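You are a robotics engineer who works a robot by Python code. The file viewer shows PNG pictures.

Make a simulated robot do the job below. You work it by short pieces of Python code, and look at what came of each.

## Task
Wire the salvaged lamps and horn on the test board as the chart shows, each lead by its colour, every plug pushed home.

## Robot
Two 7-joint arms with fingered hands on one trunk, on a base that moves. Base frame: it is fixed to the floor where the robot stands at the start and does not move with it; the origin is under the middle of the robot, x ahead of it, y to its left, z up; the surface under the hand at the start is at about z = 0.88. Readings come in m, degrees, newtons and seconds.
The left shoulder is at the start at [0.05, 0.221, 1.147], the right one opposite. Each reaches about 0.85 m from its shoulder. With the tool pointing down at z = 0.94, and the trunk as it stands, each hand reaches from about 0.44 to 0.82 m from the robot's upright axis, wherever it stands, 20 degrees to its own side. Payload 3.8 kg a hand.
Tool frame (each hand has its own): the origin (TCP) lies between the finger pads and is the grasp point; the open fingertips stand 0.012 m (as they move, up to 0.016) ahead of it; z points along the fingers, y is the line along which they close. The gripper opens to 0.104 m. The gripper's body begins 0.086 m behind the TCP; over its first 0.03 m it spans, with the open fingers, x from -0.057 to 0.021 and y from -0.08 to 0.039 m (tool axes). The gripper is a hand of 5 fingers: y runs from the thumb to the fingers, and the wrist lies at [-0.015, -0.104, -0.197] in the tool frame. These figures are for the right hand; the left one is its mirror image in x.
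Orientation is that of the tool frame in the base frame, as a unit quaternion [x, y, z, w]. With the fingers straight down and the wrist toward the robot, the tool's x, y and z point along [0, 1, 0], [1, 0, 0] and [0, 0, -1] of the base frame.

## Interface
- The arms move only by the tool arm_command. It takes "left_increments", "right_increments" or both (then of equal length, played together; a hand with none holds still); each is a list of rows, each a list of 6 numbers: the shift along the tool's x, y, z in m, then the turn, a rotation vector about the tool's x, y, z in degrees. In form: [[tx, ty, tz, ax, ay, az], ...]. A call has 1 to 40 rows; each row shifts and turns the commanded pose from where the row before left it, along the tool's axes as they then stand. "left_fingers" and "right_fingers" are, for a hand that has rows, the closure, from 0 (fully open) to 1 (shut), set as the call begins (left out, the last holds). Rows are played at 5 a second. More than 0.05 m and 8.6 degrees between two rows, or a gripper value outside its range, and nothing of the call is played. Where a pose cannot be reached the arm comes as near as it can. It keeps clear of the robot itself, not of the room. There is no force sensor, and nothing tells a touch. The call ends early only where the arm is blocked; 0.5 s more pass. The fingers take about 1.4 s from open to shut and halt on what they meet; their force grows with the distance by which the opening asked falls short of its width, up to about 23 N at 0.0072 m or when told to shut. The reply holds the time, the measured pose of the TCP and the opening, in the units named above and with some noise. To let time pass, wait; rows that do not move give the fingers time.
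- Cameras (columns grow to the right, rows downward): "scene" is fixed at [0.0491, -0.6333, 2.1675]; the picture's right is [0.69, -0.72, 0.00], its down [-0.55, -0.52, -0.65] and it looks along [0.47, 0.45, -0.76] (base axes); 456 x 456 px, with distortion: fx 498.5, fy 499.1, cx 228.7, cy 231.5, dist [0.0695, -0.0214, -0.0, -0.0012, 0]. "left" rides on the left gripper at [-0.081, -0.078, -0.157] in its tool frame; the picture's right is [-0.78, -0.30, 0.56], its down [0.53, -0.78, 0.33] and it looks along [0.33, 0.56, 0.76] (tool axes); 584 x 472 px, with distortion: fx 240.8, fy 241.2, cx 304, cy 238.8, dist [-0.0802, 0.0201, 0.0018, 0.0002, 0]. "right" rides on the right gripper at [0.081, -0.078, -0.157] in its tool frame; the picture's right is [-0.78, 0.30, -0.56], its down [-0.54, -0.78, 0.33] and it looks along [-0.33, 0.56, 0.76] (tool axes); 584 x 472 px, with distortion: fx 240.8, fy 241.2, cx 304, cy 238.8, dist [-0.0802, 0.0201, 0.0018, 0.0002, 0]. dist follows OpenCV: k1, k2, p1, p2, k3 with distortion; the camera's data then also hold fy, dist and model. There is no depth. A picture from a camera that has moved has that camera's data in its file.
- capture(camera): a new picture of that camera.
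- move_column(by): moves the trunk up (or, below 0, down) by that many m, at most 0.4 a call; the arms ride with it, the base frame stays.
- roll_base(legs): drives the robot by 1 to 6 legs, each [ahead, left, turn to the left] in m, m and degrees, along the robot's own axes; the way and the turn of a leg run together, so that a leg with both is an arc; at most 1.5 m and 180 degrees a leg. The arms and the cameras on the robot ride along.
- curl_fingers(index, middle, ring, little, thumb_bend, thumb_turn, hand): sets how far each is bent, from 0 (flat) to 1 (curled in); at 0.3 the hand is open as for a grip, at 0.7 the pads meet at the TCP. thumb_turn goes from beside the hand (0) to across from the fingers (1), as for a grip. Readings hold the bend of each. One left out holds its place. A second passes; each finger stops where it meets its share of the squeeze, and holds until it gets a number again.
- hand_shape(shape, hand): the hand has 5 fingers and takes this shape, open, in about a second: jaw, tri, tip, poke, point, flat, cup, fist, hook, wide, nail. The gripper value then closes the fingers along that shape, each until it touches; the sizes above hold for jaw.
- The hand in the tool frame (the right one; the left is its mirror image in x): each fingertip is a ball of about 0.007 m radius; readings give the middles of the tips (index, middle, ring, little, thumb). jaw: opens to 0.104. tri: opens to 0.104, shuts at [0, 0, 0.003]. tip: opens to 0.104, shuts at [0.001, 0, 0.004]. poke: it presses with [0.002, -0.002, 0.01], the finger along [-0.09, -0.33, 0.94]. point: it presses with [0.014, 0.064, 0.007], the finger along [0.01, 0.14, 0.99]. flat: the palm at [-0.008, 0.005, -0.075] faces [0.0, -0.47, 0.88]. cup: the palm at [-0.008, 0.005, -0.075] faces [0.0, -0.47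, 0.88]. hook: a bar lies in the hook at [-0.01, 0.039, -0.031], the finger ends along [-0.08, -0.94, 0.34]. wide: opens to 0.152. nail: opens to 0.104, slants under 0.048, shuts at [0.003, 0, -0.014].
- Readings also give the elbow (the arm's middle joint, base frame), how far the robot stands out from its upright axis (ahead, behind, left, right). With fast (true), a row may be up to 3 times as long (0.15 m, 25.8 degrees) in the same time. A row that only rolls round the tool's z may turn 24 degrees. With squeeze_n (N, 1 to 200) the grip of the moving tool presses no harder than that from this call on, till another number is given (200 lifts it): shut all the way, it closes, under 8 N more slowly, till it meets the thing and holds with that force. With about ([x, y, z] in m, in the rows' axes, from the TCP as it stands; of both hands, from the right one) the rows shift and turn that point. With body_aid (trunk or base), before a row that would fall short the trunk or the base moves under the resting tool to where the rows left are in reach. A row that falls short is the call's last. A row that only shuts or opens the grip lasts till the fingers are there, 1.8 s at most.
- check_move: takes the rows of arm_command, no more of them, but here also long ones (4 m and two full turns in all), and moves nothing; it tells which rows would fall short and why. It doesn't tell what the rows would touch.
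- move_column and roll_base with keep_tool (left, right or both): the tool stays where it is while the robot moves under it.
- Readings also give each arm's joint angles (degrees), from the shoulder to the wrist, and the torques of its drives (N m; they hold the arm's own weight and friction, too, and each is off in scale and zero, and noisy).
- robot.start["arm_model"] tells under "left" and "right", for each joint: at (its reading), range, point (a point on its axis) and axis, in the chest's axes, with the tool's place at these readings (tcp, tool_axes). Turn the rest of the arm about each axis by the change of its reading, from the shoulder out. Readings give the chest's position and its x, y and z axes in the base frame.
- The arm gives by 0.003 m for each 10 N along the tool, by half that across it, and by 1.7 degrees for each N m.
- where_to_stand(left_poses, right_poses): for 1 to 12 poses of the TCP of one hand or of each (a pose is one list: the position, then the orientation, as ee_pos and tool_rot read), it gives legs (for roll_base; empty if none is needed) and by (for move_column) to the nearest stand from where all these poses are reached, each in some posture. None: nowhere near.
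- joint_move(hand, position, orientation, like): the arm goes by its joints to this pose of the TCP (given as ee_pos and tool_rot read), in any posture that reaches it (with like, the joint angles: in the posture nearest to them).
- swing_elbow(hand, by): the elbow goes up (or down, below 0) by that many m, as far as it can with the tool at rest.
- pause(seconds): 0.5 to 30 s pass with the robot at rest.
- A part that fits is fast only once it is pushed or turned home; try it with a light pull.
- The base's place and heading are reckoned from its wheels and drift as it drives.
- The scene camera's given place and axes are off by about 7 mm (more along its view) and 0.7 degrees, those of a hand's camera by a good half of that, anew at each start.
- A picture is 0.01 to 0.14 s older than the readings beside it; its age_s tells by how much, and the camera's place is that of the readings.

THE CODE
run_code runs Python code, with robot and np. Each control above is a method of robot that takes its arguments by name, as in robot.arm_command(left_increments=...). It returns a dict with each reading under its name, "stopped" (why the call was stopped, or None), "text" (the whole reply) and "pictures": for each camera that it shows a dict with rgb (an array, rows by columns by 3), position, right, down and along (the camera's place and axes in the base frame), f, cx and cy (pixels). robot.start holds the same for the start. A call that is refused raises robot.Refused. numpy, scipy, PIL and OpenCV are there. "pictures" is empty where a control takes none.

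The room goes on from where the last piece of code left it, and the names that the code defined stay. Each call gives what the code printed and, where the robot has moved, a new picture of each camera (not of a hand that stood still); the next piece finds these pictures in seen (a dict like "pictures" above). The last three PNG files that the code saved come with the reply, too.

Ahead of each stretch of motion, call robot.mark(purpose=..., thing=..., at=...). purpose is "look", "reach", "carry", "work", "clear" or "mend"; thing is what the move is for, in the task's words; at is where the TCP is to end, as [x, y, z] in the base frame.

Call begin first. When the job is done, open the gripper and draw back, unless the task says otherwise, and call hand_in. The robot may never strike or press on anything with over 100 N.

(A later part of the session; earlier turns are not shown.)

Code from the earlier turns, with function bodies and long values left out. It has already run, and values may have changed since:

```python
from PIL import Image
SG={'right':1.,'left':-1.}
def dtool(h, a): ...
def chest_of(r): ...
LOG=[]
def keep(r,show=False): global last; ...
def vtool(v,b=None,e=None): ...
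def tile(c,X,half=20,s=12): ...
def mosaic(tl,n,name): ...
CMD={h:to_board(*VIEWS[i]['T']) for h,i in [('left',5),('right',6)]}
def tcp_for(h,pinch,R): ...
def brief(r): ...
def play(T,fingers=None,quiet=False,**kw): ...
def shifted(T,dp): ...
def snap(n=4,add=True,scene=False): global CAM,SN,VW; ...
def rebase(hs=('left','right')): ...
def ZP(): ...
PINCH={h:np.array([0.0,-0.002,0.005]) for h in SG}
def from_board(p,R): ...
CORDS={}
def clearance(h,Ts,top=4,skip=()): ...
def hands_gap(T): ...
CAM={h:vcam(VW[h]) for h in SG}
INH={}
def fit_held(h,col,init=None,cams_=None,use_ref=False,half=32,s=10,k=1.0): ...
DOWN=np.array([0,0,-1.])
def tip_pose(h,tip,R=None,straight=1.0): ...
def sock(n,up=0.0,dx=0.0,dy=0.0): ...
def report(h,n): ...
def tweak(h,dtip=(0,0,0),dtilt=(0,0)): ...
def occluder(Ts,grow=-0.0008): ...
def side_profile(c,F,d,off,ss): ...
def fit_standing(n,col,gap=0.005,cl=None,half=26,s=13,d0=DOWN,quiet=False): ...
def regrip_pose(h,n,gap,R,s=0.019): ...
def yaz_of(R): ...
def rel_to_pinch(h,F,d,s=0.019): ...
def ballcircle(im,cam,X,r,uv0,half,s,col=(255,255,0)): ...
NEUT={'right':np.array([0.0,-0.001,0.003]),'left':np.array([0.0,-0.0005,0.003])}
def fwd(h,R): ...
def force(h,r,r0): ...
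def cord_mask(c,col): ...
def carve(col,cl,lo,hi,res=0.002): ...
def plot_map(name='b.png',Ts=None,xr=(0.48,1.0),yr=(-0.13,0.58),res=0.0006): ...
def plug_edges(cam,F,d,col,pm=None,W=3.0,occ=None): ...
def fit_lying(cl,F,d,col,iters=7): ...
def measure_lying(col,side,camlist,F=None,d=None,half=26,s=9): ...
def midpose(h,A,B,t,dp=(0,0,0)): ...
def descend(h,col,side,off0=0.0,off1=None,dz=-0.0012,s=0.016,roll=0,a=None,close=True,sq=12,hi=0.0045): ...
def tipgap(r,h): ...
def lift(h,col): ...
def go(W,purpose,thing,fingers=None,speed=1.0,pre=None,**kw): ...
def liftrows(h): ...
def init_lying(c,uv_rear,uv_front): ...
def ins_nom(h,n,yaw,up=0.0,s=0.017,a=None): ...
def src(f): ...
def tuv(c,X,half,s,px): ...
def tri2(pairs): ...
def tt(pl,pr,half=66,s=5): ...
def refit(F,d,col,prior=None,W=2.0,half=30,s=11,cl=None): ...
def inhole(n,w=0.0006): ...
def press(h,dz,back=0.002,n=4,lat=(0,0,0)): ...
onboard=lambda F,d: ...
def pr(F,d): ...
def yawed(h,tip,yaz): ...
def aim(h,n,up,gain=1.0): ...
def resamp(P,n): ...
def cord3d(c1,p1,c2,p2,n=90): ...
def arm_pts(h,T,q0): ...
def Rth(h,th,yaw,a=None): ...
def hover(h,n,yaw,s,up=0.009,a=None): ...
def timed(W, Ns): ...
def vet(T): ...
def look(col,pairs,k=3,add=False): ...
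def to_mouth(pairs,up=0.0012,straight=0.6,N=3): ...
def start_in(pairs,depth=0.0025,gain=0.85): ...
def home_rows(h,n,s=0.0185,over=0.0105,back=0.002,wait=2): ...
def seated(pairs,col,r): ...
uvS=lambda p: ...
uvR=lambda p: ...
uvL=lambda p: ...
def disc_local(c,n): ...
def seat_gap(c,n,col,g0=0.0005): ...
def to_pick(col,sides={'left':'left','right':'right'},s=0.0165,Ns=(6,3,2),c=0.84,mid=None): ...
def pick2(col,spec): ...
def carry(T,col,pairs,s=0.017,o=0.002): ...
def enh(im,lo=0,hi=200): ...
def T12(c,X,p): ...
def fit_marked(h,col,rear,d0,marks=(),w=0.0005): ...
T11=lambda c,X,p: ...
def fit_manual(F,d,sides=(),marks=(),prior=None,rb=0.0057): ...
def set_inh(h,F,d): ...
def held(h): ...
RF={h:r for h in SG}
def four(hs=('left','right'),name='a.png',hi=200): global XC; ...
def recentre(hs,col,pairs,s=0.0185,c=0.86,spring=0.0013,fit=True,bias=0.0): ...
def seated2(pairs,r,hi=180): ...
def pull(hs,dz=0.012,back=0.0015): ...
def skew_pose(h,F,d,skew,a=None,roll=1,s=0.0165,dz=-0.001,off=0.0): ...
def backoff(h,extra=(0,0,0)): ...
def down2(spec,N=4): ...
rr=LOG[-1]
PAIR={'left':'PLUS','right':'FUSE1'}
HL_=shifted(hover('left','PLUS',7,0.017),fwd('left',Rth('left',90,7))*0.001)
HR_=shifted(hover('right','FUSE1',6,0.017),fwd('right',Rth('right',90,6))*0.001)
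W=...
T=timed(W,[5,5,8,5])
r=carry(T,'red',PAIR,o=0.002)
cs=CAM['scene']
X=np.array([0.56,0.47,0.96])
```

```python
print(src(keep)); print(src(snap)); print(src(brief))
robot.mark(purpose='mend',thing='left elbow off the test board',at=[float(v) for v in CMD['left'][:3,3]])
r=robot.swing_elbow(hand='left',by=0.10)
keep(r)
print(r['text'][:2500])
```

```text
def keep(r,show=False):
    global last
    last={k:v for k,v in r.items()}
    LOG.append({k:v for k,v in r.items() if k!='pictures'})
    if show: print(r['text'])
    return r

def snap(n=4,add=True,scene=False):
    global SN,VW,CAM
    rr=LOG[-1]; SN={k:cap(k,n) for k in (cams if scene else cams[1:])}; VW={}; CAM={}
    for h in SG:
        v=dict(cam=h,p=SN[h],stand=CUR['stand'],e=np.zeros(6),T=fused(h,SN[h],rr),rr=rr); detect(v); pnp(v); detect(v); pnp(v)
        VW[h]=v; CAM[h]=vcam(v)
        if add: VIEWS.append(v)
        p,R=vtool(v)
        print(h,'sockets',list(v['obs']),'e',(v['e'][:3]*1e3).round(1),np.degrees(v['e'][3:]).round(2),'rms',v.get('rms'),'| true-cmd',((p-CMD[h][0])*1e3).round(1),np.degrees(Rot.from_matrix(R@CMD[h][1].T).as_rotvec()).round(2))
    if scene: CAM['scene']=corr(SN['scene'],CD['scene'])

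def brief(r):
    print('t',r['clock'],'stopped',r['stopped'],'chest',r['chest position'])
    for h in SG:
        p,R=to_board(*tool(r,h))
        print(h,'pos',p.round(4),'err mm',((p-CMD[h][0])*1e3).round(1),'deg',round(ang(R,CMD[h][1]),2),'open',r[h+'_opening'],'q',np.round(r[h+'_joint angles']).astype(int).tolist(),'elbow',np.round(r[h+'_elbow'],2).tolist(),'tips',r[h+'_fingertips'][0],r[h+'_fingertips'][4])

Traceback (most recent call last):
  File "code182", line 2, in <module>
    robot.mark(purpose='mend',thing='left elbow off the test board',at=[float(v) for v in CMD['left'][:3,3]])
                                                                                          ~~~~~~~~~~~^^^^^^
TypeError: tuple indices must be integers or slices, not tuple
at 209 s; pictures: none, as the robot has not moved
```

```python
robot.mark(purpose='mend',thing='left elbow off the test board',at=[float(v) for v in CMD['left'][0]])
r=robot.swing_elbow(hand='left',by=0.10)
keep(r)
print(r['text'][:2500])
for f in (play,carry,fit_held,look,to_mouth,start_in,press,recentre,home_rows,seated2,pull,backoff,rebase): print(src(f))
```

```text
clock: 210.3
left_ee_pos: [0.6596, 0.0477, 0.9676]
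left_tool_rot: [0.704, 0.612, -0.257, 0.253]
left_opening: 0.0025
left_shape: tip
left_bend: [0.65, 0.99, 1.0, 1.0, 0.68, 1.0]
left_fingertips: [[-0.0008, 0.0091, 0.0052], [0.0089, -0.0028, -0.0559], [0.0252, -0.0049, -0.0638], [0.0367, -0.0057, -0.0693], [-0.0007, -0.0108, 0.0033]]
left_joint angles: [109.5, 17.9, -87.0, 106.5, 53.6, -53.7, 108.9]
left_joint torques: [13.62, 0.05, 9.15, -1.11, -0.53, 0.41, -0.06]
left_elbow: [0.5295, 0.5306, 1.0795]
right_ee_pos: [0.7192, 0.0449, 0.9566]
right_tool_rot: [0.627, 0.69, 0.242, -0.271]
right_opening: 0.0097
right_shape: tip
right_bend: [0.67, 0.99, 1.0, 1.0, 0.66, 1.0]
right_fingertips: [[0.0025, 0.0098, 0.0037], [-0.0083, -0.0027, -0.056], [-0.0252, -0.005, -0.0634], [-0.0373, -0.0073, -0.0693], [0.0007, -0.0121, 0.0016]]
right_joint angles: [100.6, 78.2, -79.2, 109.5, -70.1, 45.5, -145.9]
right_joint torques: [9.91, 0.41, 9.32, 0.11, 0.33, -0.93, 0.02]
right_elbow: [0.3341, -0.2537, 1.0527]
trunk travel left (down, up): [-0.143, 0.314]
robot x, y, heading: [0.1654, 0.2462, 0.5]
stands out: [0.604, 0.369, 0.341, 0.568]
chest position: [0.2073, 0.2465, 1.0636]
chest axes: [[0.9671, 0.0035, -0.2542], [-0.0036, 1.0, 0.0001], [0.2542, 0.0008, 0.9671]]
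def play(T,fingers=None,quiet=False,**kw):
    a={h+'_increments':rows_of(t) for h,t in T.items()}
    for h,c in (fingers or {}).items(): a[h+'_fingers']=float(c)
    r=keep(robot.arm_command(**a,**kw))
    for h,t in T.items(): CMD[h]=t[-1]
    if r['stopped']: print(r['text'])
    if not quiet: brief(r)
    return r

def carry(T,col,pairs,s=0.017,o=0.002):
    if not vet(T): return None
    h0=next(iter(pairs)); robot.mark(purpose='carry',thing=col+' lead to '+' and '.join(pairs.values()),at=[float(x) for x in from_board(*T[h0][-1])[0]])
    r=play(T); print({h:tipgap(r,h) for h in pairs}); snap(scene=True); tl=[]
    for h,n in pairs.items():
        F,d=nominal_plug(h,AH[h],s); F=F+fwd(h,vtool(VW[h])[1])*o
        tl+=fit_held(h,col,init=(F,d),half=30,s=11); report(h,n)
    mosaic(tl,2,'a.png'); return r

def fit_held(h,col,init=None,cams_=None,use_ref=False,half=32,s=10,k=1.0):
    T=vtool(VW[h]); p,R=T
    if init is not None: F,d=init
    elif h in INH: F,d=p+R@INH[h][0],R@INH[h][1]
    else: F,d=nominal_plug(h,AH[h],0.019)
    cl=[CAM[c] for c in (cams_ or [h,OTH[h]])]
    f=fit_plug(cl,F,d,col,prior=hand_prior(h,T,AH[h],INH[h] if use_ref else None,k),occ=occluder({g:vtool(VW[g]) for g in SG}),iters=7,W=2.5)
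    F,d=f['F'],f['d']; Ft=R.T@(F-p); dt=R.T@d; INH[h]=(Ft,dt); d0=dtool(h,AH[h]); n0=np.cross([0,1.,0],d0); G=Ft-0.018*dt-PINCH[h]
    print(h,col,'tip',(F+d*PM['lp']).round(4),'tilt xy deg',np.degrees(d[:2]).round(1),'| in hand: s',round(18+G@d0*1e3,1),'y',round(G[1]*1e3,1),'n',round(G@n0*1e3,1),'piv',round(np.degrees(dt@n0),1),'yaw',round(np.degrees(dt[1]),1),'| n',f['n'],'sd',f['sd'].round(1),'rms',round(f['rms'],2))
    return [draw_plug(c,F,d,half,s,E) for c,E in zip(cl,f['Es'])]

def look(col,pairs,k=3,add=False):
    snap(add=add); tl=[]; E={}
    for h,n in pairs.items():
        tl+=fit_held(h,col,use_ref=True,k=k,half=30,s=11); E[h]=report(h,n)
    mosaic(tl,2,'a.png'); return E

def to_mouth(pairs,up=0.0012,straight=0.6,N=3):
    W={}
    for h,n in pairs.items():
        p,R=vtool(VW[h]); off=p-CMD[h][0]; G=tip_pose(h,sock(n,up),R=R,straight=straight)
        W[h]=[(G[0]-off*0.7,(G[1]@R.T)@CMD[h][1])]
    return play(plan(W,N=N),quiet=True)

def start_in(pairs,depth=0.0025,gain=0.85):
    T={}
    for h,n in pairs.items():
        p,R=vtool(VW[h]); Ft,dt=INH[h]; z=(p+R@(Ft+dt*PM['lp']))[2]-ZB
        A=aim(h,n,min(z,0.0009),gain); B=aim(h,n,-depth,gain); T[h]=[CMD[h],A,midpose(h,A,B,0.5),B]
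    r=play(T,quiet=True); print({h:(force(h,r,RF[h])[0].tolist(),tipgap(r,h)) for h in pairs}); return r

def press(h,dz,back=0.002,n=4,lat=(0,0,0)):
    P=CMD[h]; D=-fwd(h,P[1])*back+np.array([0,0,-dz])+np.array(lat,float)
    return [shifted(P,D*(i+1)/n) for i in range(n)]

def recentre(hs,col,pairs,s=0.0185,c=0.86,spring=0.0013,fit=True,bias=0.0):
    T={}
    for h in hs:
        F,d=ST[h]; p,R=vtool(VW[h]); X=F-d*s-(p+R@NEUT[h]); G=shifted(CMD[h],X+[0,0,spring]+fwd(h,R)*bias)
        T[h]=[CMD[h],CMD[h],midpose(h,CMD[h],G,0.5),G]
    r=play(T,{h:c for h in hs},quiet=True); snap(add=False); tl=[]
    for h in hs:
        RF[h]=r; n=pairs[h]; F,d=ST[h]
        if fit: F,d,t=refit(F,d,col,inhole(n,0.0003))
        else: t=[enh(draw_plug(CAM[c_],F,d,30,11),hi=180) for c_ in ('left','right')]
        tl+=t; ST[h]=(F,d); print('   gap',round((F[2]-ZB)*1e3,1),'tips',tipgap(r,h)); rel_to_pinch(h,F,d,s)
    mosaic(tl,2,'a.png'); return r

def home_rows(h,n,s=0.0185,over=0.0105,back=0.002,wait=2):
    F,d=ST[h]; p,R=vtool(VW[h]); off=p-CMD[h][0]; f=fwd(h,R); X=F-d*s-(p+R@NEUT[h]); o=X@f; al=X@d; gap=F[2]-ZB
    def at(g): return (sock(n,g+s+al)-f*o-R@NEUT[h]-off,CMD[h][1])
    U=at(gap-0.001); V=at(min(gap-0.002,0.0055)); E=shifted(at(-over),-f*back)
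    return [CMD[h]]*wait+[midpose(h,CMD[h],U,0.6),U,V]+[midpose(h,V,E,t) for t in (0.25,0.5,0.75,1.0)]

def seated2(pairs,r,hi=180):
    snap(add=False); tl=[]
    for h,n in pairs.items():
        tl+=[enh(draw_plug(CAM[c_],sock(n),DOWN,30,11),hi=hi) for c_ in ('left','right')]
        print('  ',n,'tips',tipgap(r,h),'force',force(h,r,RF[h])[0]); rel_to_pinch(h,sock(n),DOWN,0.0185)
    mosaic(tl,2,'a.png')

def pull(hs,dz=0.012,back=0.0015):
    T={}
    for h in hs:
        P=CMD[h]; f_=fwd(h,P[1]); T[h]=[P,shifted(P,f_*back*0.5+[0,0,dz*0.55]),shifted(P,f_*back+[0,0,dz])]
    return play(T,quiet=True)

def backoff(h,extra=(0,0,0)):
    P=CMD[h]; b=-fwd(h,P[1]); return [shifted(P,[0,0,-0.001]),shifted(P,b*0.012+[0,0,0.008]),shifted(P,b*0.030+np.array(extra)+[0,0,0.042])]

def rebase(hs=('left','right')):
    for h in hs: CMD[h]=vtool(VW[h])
at 210 s; pictures: scene
```

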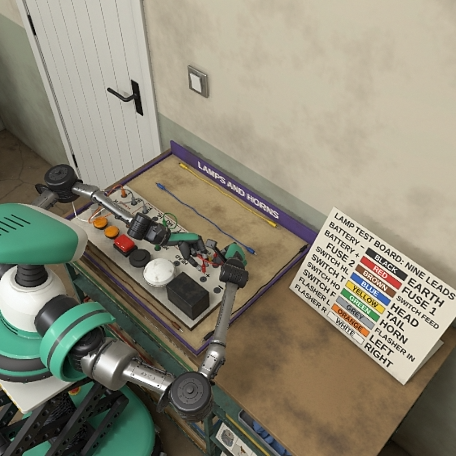

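```python
brief(LOG[-1])
snap(add=False,scene=True)
from PIL import Image
im=SN['scene']['rgb']
Image.fromarray(im[150:300,50:250].astype(np.uint8)).resize((1200,900),Image.LANCZOS).save('b.png')
tl=[]
for h,n in PAIR.items():
    tl+=fit_held(h,'red',use_ref=True,k=3,half=30,s=11); report(h,n)
mosaic(tl,2,'a.png')
Image.fromarray(np.hstack([SN['left']['rgb'],SN['right']['rgb']]).astype(np.uint8)).resize((1752,708),Image.LANCZOS).save('c.png')
```

```text
t 210.3 stopped None chest [0.2073, 0.2465, 1.0636]
right pos [0.7197 0.0477 0.9566] err mm [ 2.   1.3 -0.9] deg 0.19 open 0.0097 q [101, 78, -79, 110, -70, 46, -146] elbow [0.33, -0.25, 1.05] tips [0.0025, 0.0098, 0.0037] [0.0007, -0.0121, 0.0016]
left pos [0.6601 0.0504 0.9676] err mm [ 1.4  1.1 -0.1] deg 0.05 open 0.0025 q [110, 18, -87, 106, 54, -54, 109] elbow [0.53, 0.53, 1.08] tips [-0.0008, 0.0091, 0.0052] [-0.0007, -0.0108, 0.0033]
right sockets ['PLUS', 'MINUS'] e [-0.1  0.3 -0.7] [ 0.01 -0.02  0.06] rms 0.02 | true-cmd [ 1.3  0.6 -1.6] [-0.01  0.14  0.02]
left sockets ['EARTH', 'MINUS'] e [-0.2 -0.3  0.1] [-0.01  0.01  0.  ] rms 0.0 | true-cmd [0.6 0.4 0.2] [-0.07  0.08  0.06]
left red tip [0.6577 0.042  0.9328] tilt xy deg [-0.6 -1.7] | in hand: s 17.8 y 1.3 n -3.5 piv -2.5 yaw -2.8 | n [31, 56] sd [0.1 0.1 0.2 0.3 0.3] rms 0.31
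    left PLUS tip - hole mm [ 6.1  0.8 20.8] tilt [-0.6 -1.7]
right red tip [0.7217 0.0584 0.924 ] tilt xy deg [6.9 9.8] | in hand: s 15.4 y 1.5 n 2.6 piv 9.5 yaw 8.1 | n [41, 0] sd [1.3 0.9 2.1 1.4 2.4] rms 0.39
    right FUSE1 tip - hole mm [ 5.1  7.  11.9] tilt [6.9 9.8]
at 210 s; pictures: b.png, a.png, c.png
```

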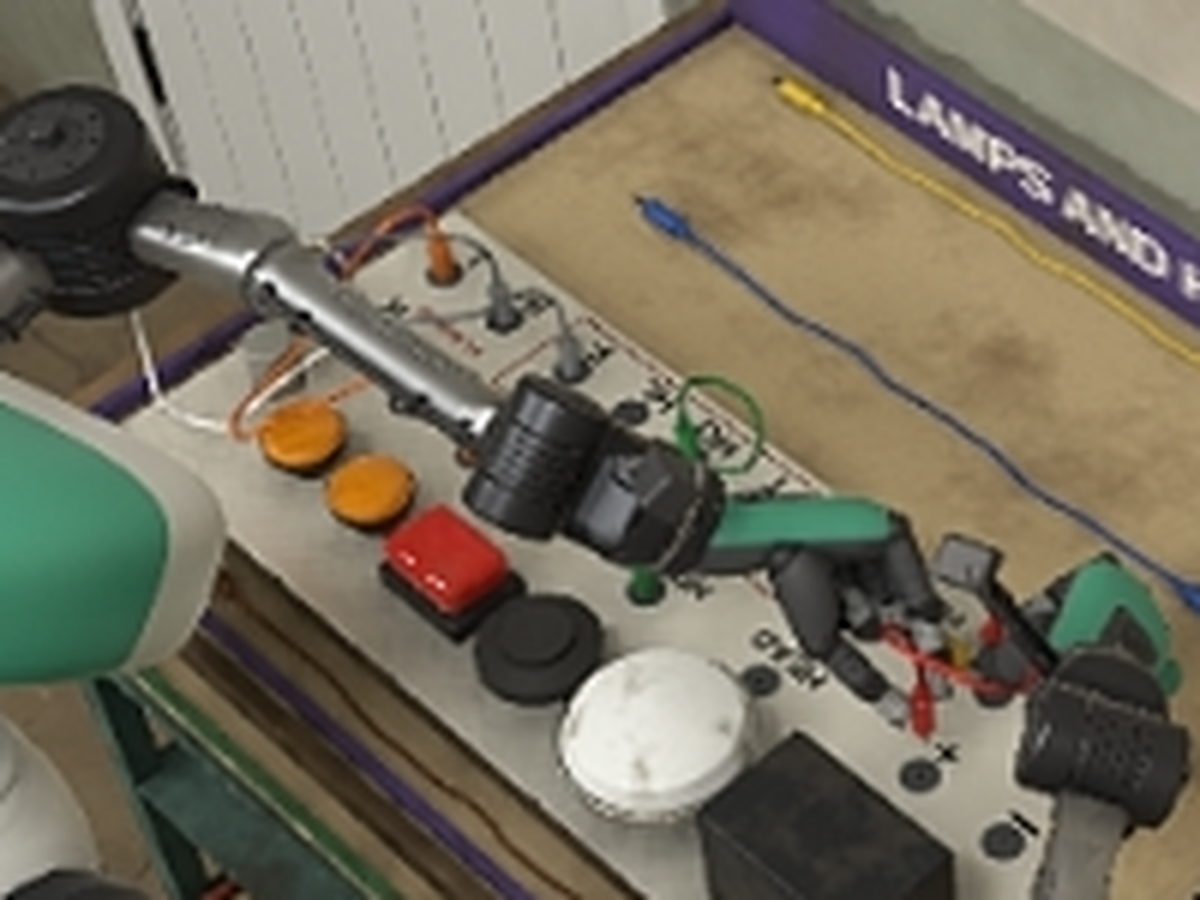

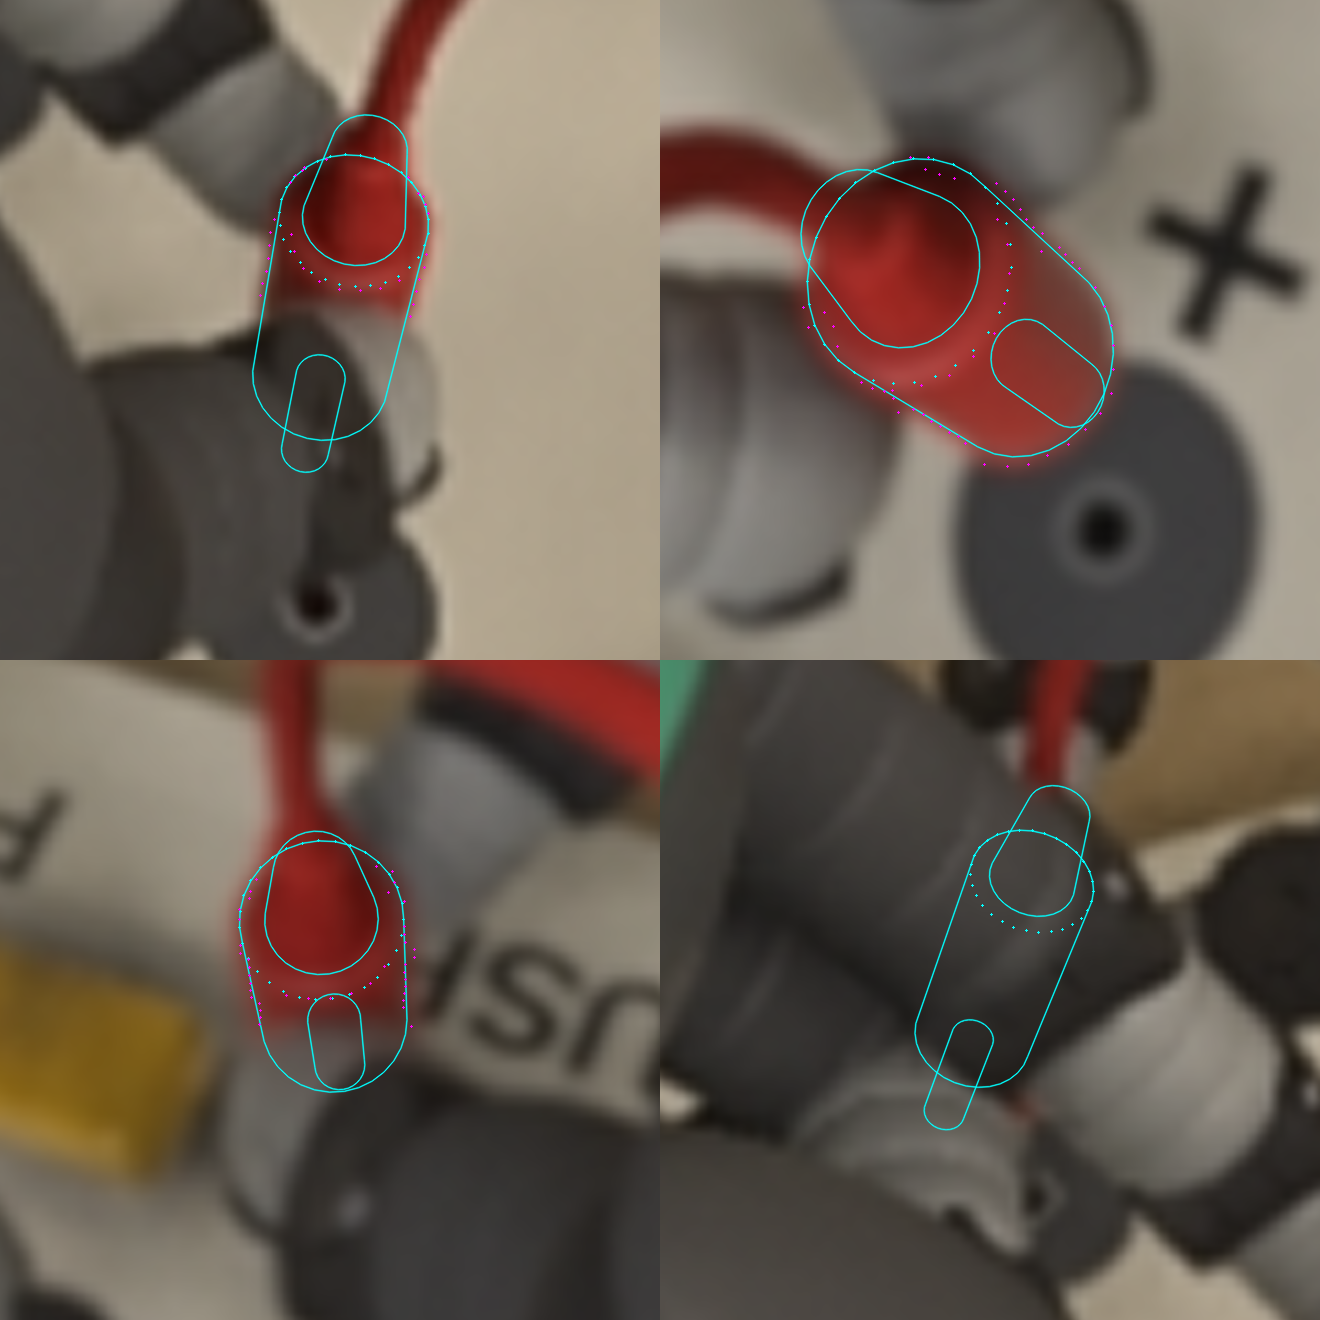

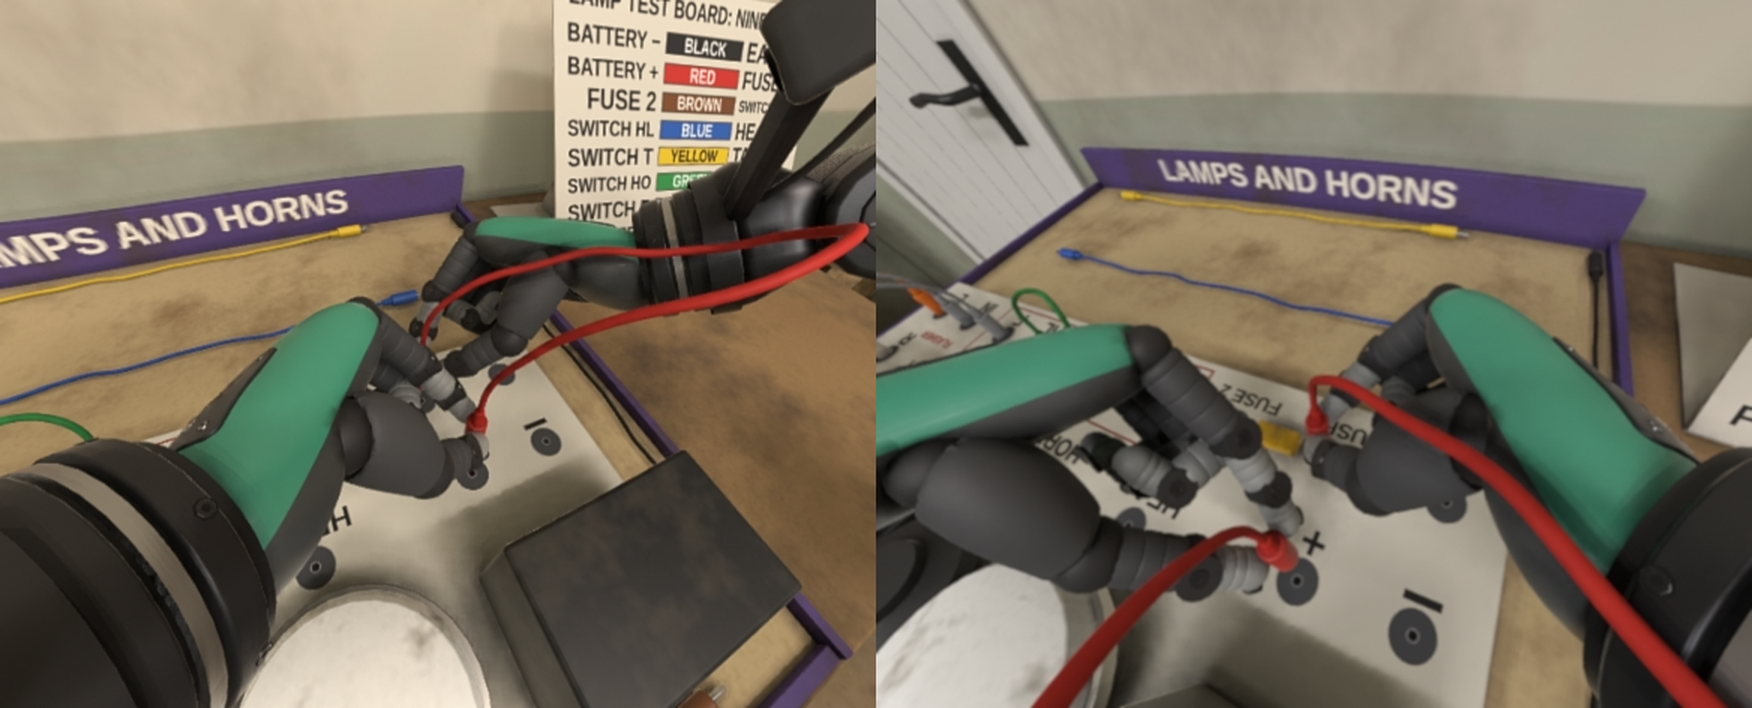

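```python
rebase()
robot.mark(purpose='carry',thing='red plug to battery plus',at=[float(v) for v in from_board(*tip_pose('left',sock('PLUS',0.001),R=vtool(VW['left'])[1],straight=0.6))[0]])
r=to_mouth({'left':'PLUS'})
brief(r)
E=look('red',PAIR)
```

```text
t 211.3 stopped None chest [0.2069, 0.2465, 1.0636]
right pos [0.7194 0.0475 0.9566] err mm [0.4 0.5 0.7] deg 0.06 open 0.0097 q [100, 78, -79, 109, -70, 46, -146] elbow [0.33, -0.25, 1.05] tips [0.0025, 0.0098, 0.0037] [0.0007, -0.0121, 0.0016]
left pos [0.6542 0.0492 0.9487] err mm [1.2 0.9 0.2] deg 0.26 open 0.0024 q [108, 17, -88, 108, 50, -54, 110] elbow [0.53, 0.53, 1.07] tips [-0.0008, 0.0091, 0.0052] [-0.0007, -0.0108, 0.0033]
right sockets ['HL', 'LEFT', 'MINUS'] e [ 0.1  0.3 -0.6] [0.02 0.06 0.03] rms 0.17 | true-cmd [ 0.  -0.2 -0.1] [ 0.01  0.08 -0.04]
left sockets ['EARTH', 'MINUS'] e [-0.5 -0.6  0.3] [-0.02  0.02  0.02] rms 0.01 | true-cmd [-0.1 -0.1  0.6] [ 0.08  0.07 -0.1 ]
left red tip [0.6509 0.0409 0.9139] tilt xy deg [-0.9 -0.9] | in hand: s 17.8 y 1.2 n -3.6 piv -2.9 yaw -3.3 | n [29, 52] sd [0.1 0.1 0.3 0.4 0.3] rms 0.35
    left PLUS tip - hole mm [-0.6 -0.3  1.8] tilt [-0.9 -0.9]
right red tip [0.7163 0.0553 0.9225] tilt xy deg [-1.1  5.2] | in hand: s 16.2 y 0.4 n 2.4 piv 5.7 yaw -0.2 | n [31, 18] sd [0.9 0.6 0.4 1.4 2. ] rms 0.5
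    right FUSE1 tip - hole mm [-0.4  4.  10.4] tilt [-1.1  5.2]
at 212 s; pictures: scene, left, a.png
```

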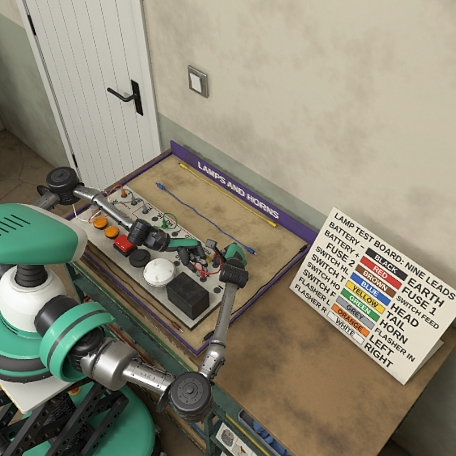

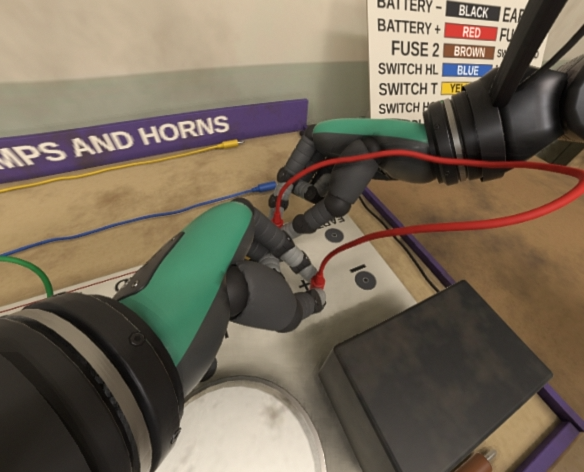

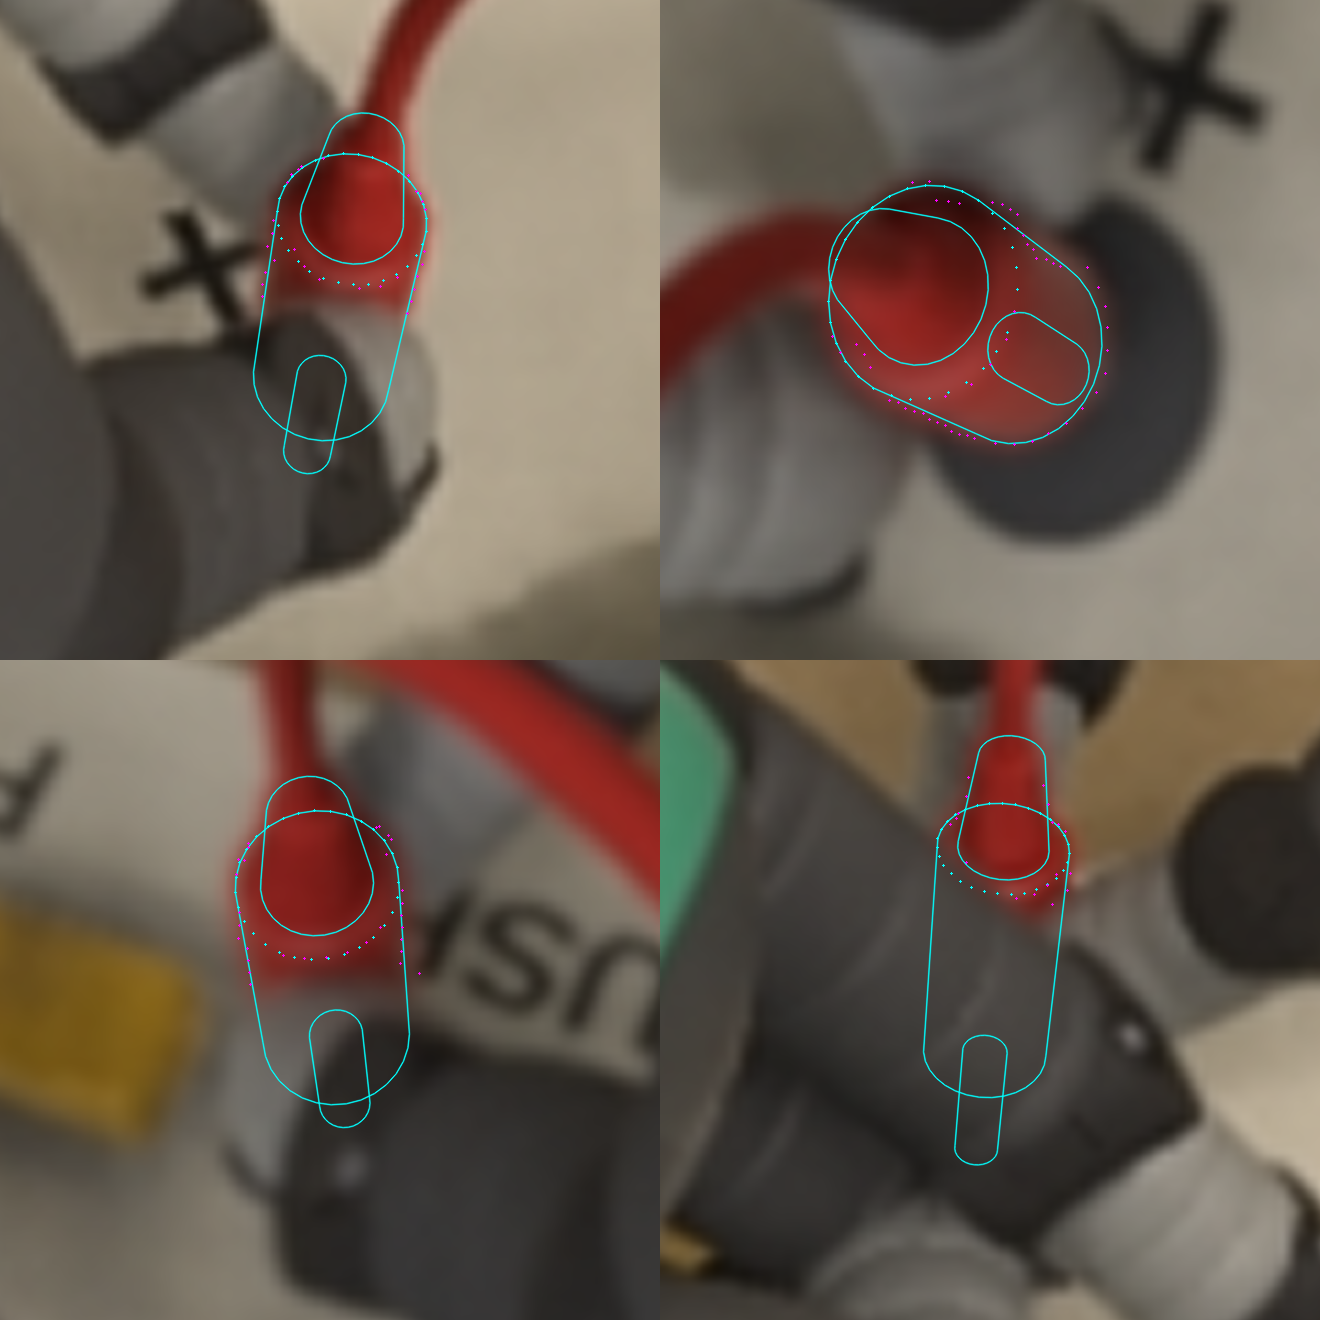

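```python
RF['left']=LOG[-1]
robot.mark(purpose='work',thing='red plug into battery plus',at=[float(v) for v in from_board(*shifted(CMD['left'],[0,0,-0.009]))[0]])
r=start_in({'left':'PLUS'},depth=0.003)
E=look('red',PAIR)
```

```text
{'left': ([-0.2, -0.3, -2.4], 20.0)}
right sockets ['HL', 'LEFT', 'MINUS'] e [ 0.1  0.3 -0.6] [0.01 0.06 0.  ] rms 0.09 | true-cmd [-0.  -0.1 -0.2] [-0.    0.08 -0.06]
left sockets ['EARTH', 'MINUS'] e [-0.7 -0.7 -0.1] [-0.01  0.03 -0.01] rms 0.01 | true-cmd [-0.3  0.6  0.9] [0.05 0.01 0.  ]
left red tip [0.6512 0.0405 0.9102] tilt xy deg [-1.3 -3. ] | in hand: s 17.0 y 1.4 n -3.7 piv -5.0 yaw -3.5 | n [29, 53] sd [0.1 0.1 0.3 0.4 0.3] rms 0.31
    left PLUS tip - hole mm [-0.4 -0.7 -1.9] tilt [-1.3 -3. ]
right red tip [0.7146 0.0538 0.9223] tilt xy deg [-3.2  2.9] | in hand: s 16.4 y -0.1 n 2.1 piv 3.6 yaw -2.6 | n [30, 24] sd [0.9 0.6 0.3 1.4 2. ] rms 0.47
    right FUSE1 tip - hole mm [-2.1  2.4 10.2] tilt [-3.2  2.9]
at 212 s; pictures: scene, left, a.png
```

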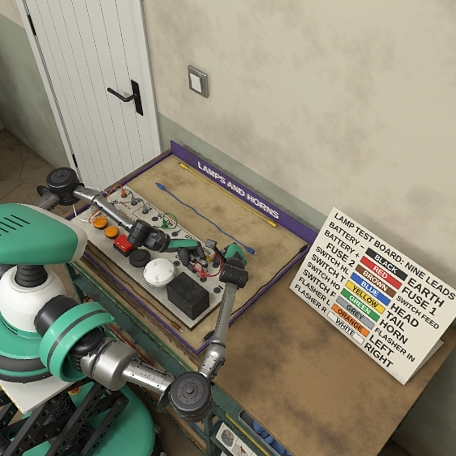

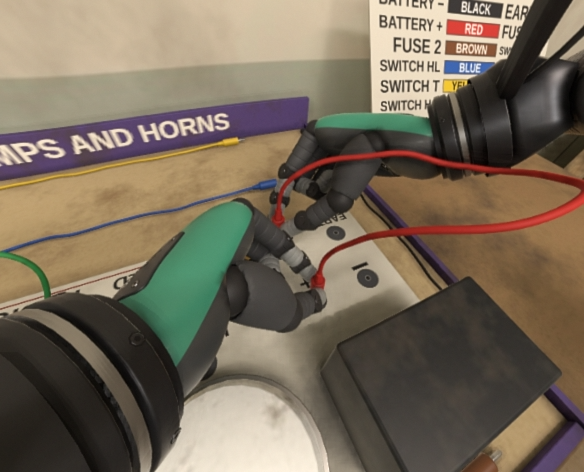

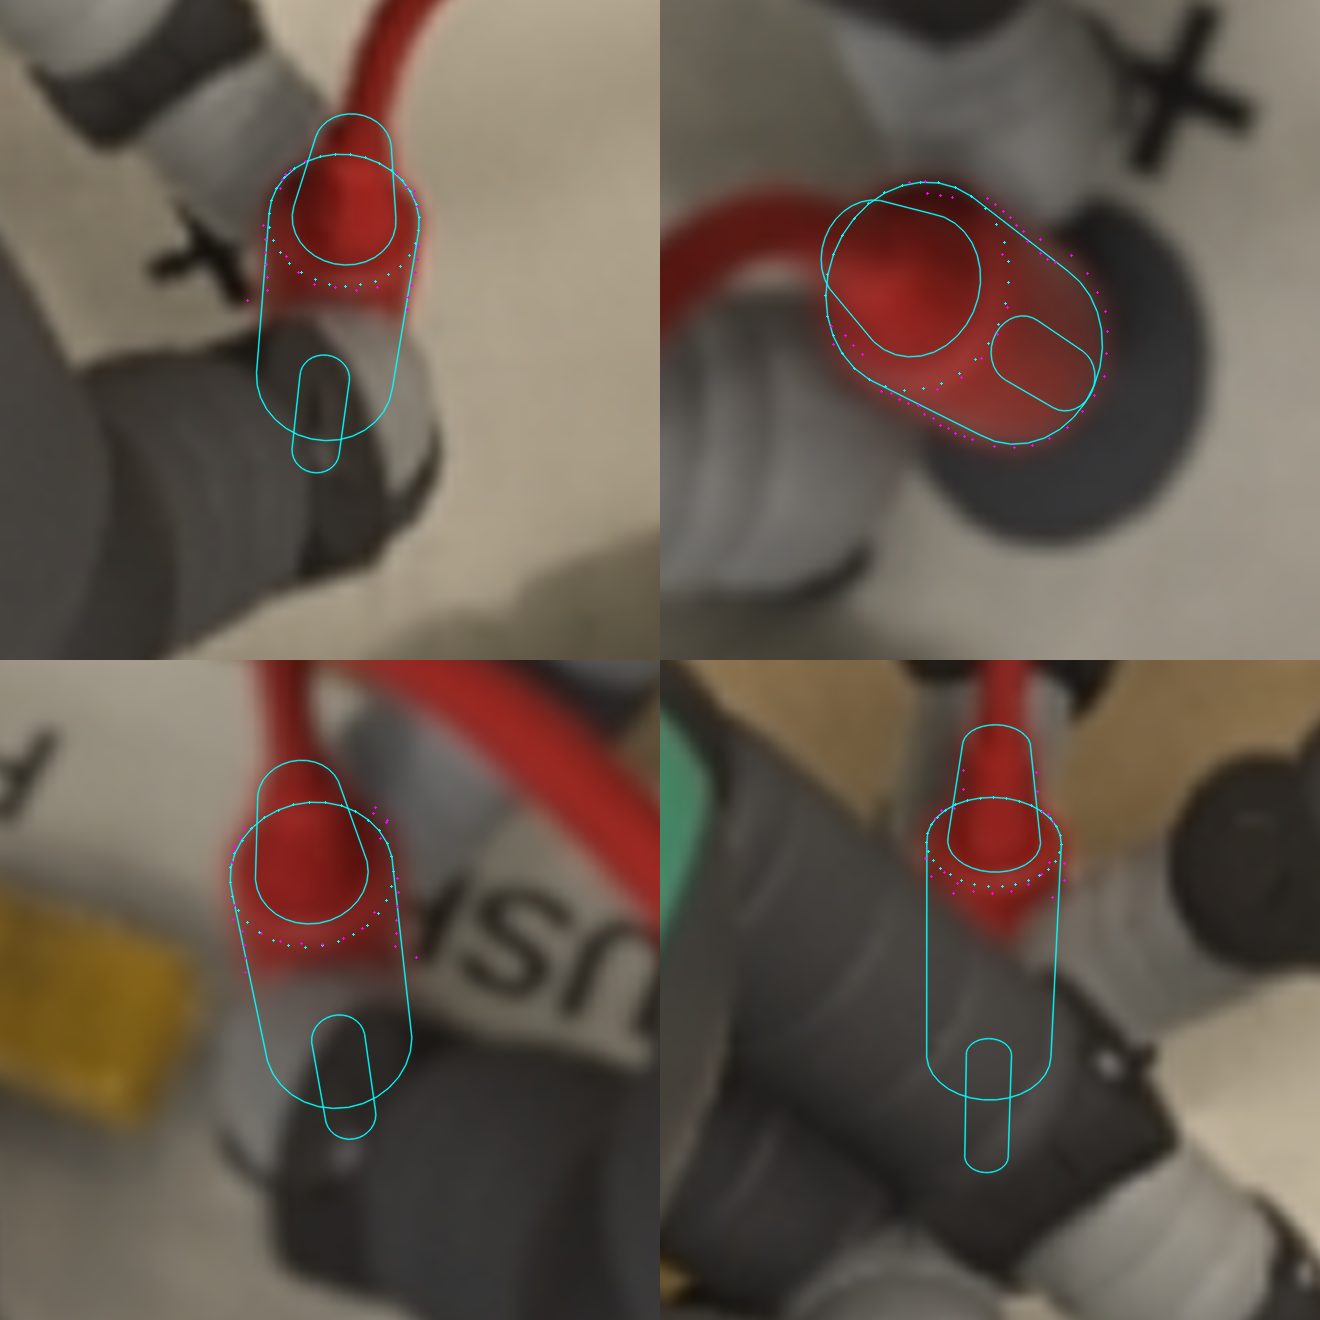

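```python
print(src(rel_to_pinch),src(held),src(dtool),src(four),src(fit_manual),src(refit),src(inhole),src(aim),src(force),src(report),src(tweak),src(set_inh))
for h in SG:
    p,R=vtool(VW[h]); F,d=p+R@INH[h][0],R@INH[h][1]; rel_to_pinch(h,F,d,0.0175)
print(PINCH,NEUT)
```

```text
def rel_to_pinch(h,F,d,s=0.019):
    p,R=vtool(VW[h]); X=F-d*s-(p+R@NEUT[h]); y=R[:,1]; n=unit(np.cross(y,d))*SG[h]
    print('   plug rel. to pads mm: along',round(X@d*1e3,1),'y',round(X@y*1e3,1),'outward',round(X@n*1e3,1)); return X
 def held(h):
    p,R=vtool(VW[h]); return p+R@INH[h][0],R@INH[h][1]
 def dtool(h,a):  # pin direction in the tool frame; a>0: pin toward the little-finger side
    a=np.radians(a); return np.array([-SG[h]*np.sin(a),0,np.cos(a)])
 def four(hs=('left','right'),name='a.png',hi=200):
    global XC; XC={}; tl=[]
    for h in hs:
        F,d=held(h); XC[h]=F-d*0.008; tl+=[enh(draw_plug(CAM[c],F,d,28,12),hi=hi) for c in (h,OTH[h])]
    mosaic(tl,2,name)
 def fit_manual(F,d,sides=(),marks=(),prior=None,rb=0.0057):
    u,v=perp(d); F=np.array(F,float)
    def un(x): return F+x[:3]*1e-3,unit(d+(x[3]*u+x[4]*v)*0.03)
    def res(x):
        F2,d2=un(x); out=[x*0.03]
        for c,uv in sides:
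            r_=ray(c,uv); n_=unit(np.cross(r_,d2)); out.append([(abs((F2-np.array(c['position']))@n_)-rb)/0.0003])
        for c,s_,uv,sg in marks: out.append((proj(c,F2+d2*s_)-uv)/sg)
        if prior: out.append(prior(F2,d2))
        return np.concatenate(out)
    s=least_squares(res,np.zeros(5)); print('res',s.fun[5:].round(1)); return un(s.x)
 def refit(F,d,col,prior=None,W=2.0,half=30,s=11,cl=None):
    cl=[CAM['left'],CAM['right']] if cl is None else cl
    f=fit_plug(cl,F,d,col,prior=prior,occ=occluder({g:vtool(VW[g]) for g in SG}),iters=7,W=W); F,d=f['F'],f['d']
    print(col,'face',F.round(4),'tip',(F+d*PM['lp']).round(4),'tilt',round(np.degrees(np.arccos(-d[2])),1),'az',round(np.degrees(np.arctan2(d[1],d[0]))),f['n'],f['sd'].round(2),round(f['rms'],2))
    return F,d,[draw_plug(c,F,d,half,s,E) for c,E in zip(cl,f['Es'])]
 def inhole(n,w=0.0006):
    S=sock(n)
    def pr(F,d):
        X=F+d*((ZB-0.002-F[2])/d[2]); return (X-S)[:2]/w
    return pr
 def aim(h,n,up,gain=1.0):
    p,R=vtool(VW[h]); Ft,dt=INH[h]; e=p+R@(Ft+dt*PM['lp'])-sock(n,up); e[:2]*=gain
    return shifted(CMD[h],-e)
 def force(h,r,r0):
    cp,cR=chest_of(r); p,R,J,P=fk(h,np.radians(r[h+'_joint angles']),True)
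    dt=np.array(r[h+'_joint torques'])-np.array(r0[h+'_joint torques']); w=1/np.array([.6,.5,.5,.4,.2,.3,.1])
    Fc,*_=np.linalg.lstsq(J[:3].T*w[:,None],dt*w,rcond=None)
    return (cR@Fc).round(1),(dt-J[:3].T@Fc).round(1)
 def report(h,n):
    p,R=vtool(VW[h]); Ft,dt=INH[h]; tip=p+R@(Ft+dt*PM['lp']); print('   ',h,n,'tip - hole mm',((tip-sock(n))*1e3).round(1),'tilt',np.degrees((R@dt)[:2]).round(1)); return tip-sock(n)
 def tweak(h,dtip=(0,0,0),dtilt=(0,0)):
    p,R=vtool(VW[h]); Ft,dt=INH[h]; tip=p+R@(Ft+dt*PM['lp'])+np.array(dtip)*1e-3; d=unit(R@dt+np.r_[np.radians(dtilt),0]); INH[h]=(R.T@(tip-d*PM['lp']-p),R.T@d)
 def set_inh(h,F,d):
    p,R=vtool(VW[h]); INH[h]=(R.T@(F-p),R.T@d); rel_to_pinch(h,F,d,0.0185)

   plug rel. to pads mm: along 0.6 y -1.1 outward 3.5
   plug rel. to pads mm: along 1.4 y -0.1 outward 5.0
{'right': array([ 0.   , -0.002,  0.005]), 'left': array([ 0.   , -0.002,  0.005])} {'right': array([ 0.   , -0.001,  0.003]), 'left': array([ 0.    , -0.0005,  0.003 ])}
at 212 s; pictures: none, as the robot has not moved
```

```python
r=play({'left':[CMD['left']]+press('left',0.0055,back=-0.0014)},quiet=True)
print(force('left',r,RF['left']),tipgap(r,'left'))
E=look('red',PAIR)
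```

```text
(array([ 0.3, -1.1, -4.3]), array([ 0. ,  0.1, -0.1,  0.1, -0. ,  0.1,  0. ])) 19.7
right sockets ['HL', 'T', 'LEFT', 'MINUS'] e [-1.   0.3 -0.2] [ 0.09  0.09 -0.02] rms 0.04 | true-cmd [-0.3  0.  -0.4] [ 0.03  0.02 -0.07]
left sockets ['EARTH', 'MINUS'] e [-1.2 -0.6 -0.7] [0.01 0.07 0.01] rms 0.02 | true-cmd [ 0.1 -0.2  1.6] [ 0.08 -0.15 -0.05]
left red tip [0.6512 0.0409 0.9054] tilt xy deg [-2.3  1.9] | in hand: s 17.0 y 1.8 n -3.9 piv -0.3 yaw -5.3 | n [29, 50] sd [0.1 0.1 0.3 0.5 0.3] rms 0.26
    left PLUS tip - hole mm [-0.3 -0.4 -6.6] tilt [-2.3  1.9]
right red tip [0.7142 0.0546 0.922 ] tilt xy deg [-3.6  3.7] | in hand: s 16.5 y 0.0 n 2.3 piv 4.4 yaw -2.9 | n [30, 22] sd [0.8 0.5 0.3 1.1 1.8] rms 0.42
    right FUSE1 tip - hole mm [-2.5  3.2  9.9] tilt [-3.6  3.7]
at 214 s; pictures: scene, left, a.png
```

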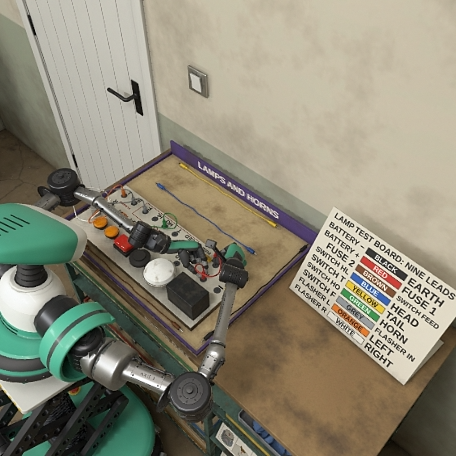

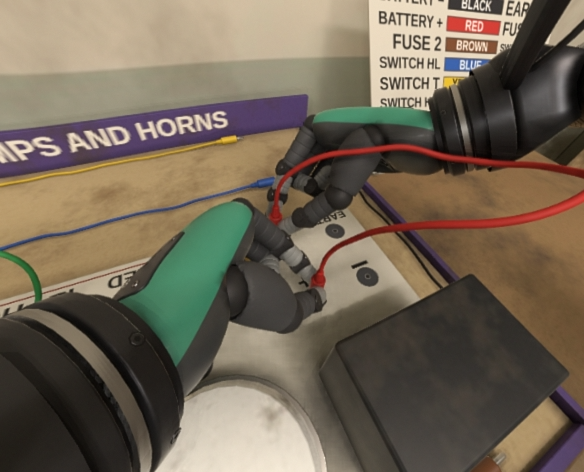

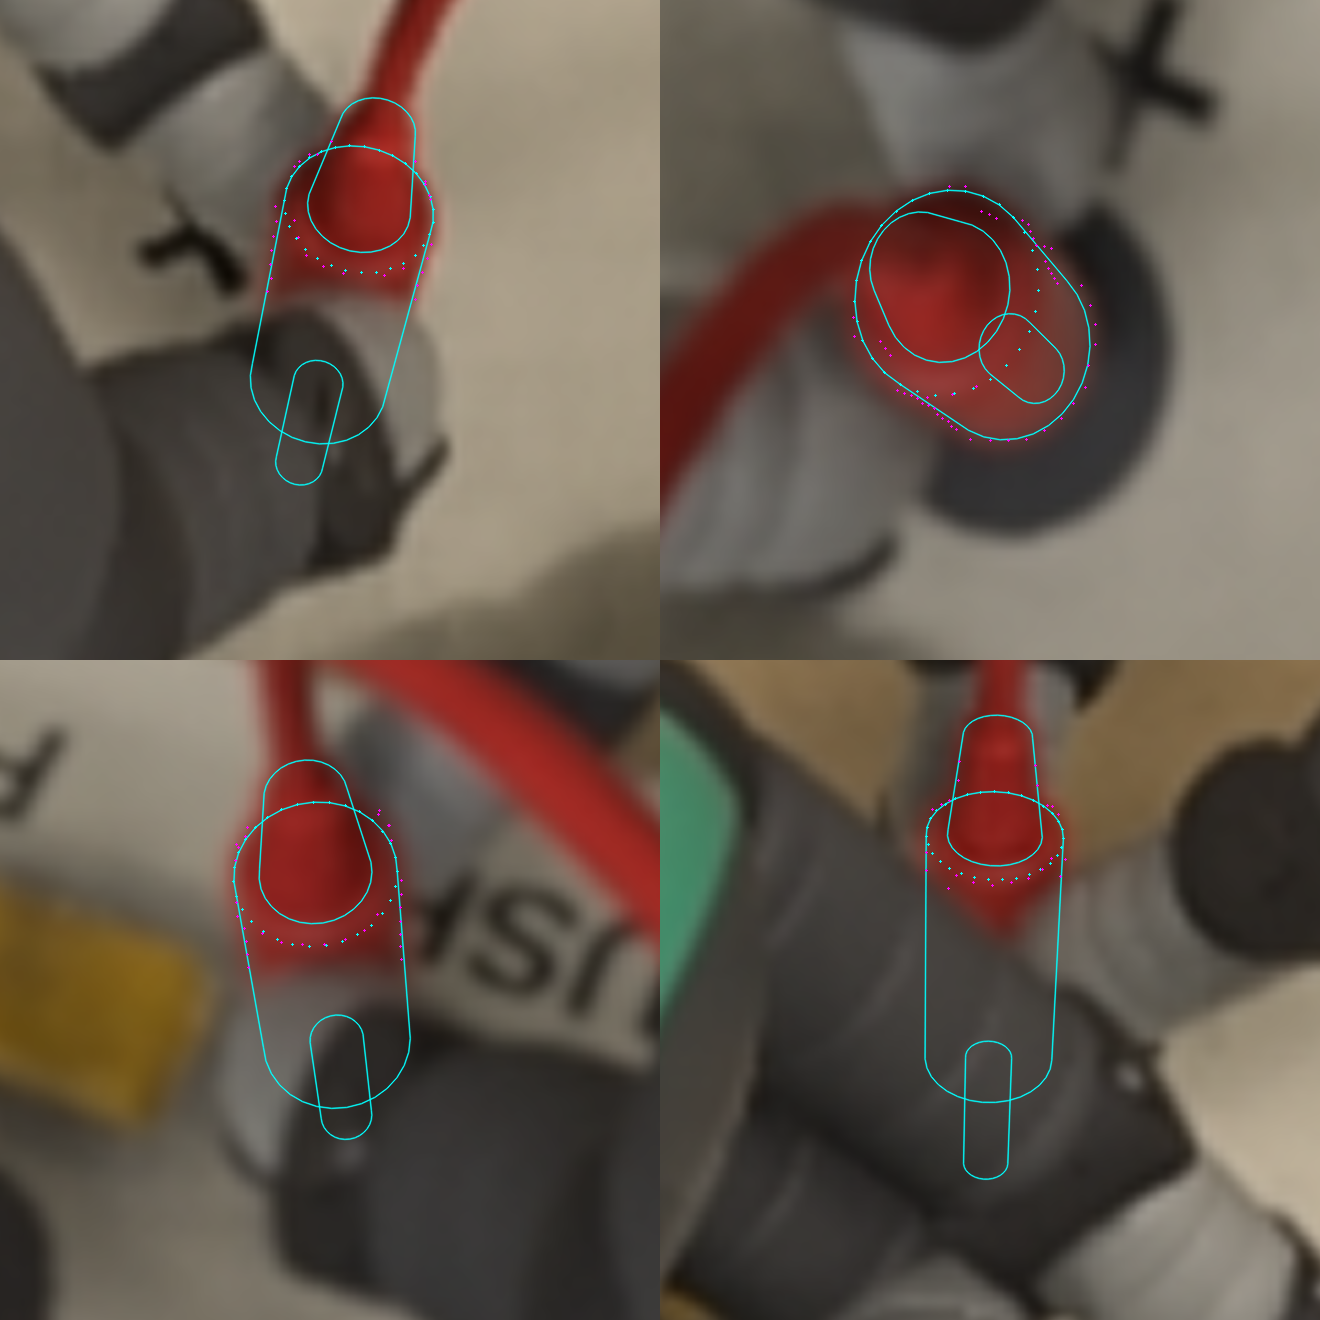

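```python
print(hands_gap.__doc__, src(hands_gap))
ST={'left':(sock('PLUS',0.0068),DOWN)}
r=recentre(['left'],'red',PAIR,fit=True)
```

```text
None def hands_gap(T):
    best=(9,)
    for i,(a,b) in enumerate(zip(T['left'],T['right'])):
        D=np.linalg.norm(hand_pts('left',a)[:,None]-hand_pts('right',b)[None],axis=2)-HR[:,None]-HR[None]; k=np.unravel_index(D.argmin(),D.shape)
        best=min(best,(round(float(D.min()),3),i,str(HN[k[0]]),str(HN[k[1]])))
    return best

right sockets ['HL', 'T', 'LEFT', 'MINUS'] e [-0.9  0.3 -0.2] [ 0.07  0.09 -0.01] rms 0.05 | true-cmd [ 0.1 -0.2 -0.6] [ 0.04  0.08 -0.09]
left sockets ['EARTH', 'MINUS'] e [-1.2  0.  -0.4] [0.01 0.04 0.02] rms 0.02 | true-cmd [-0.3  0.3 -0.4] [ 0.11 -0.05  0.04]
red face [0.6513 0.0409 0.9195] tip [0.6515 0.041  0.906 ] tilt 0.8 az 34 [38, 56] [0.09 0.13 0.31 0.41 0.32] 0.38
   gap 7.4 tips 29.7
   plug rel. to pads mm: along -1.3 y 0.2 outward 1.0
at 216 s; pictures: scene, left, a.png
```

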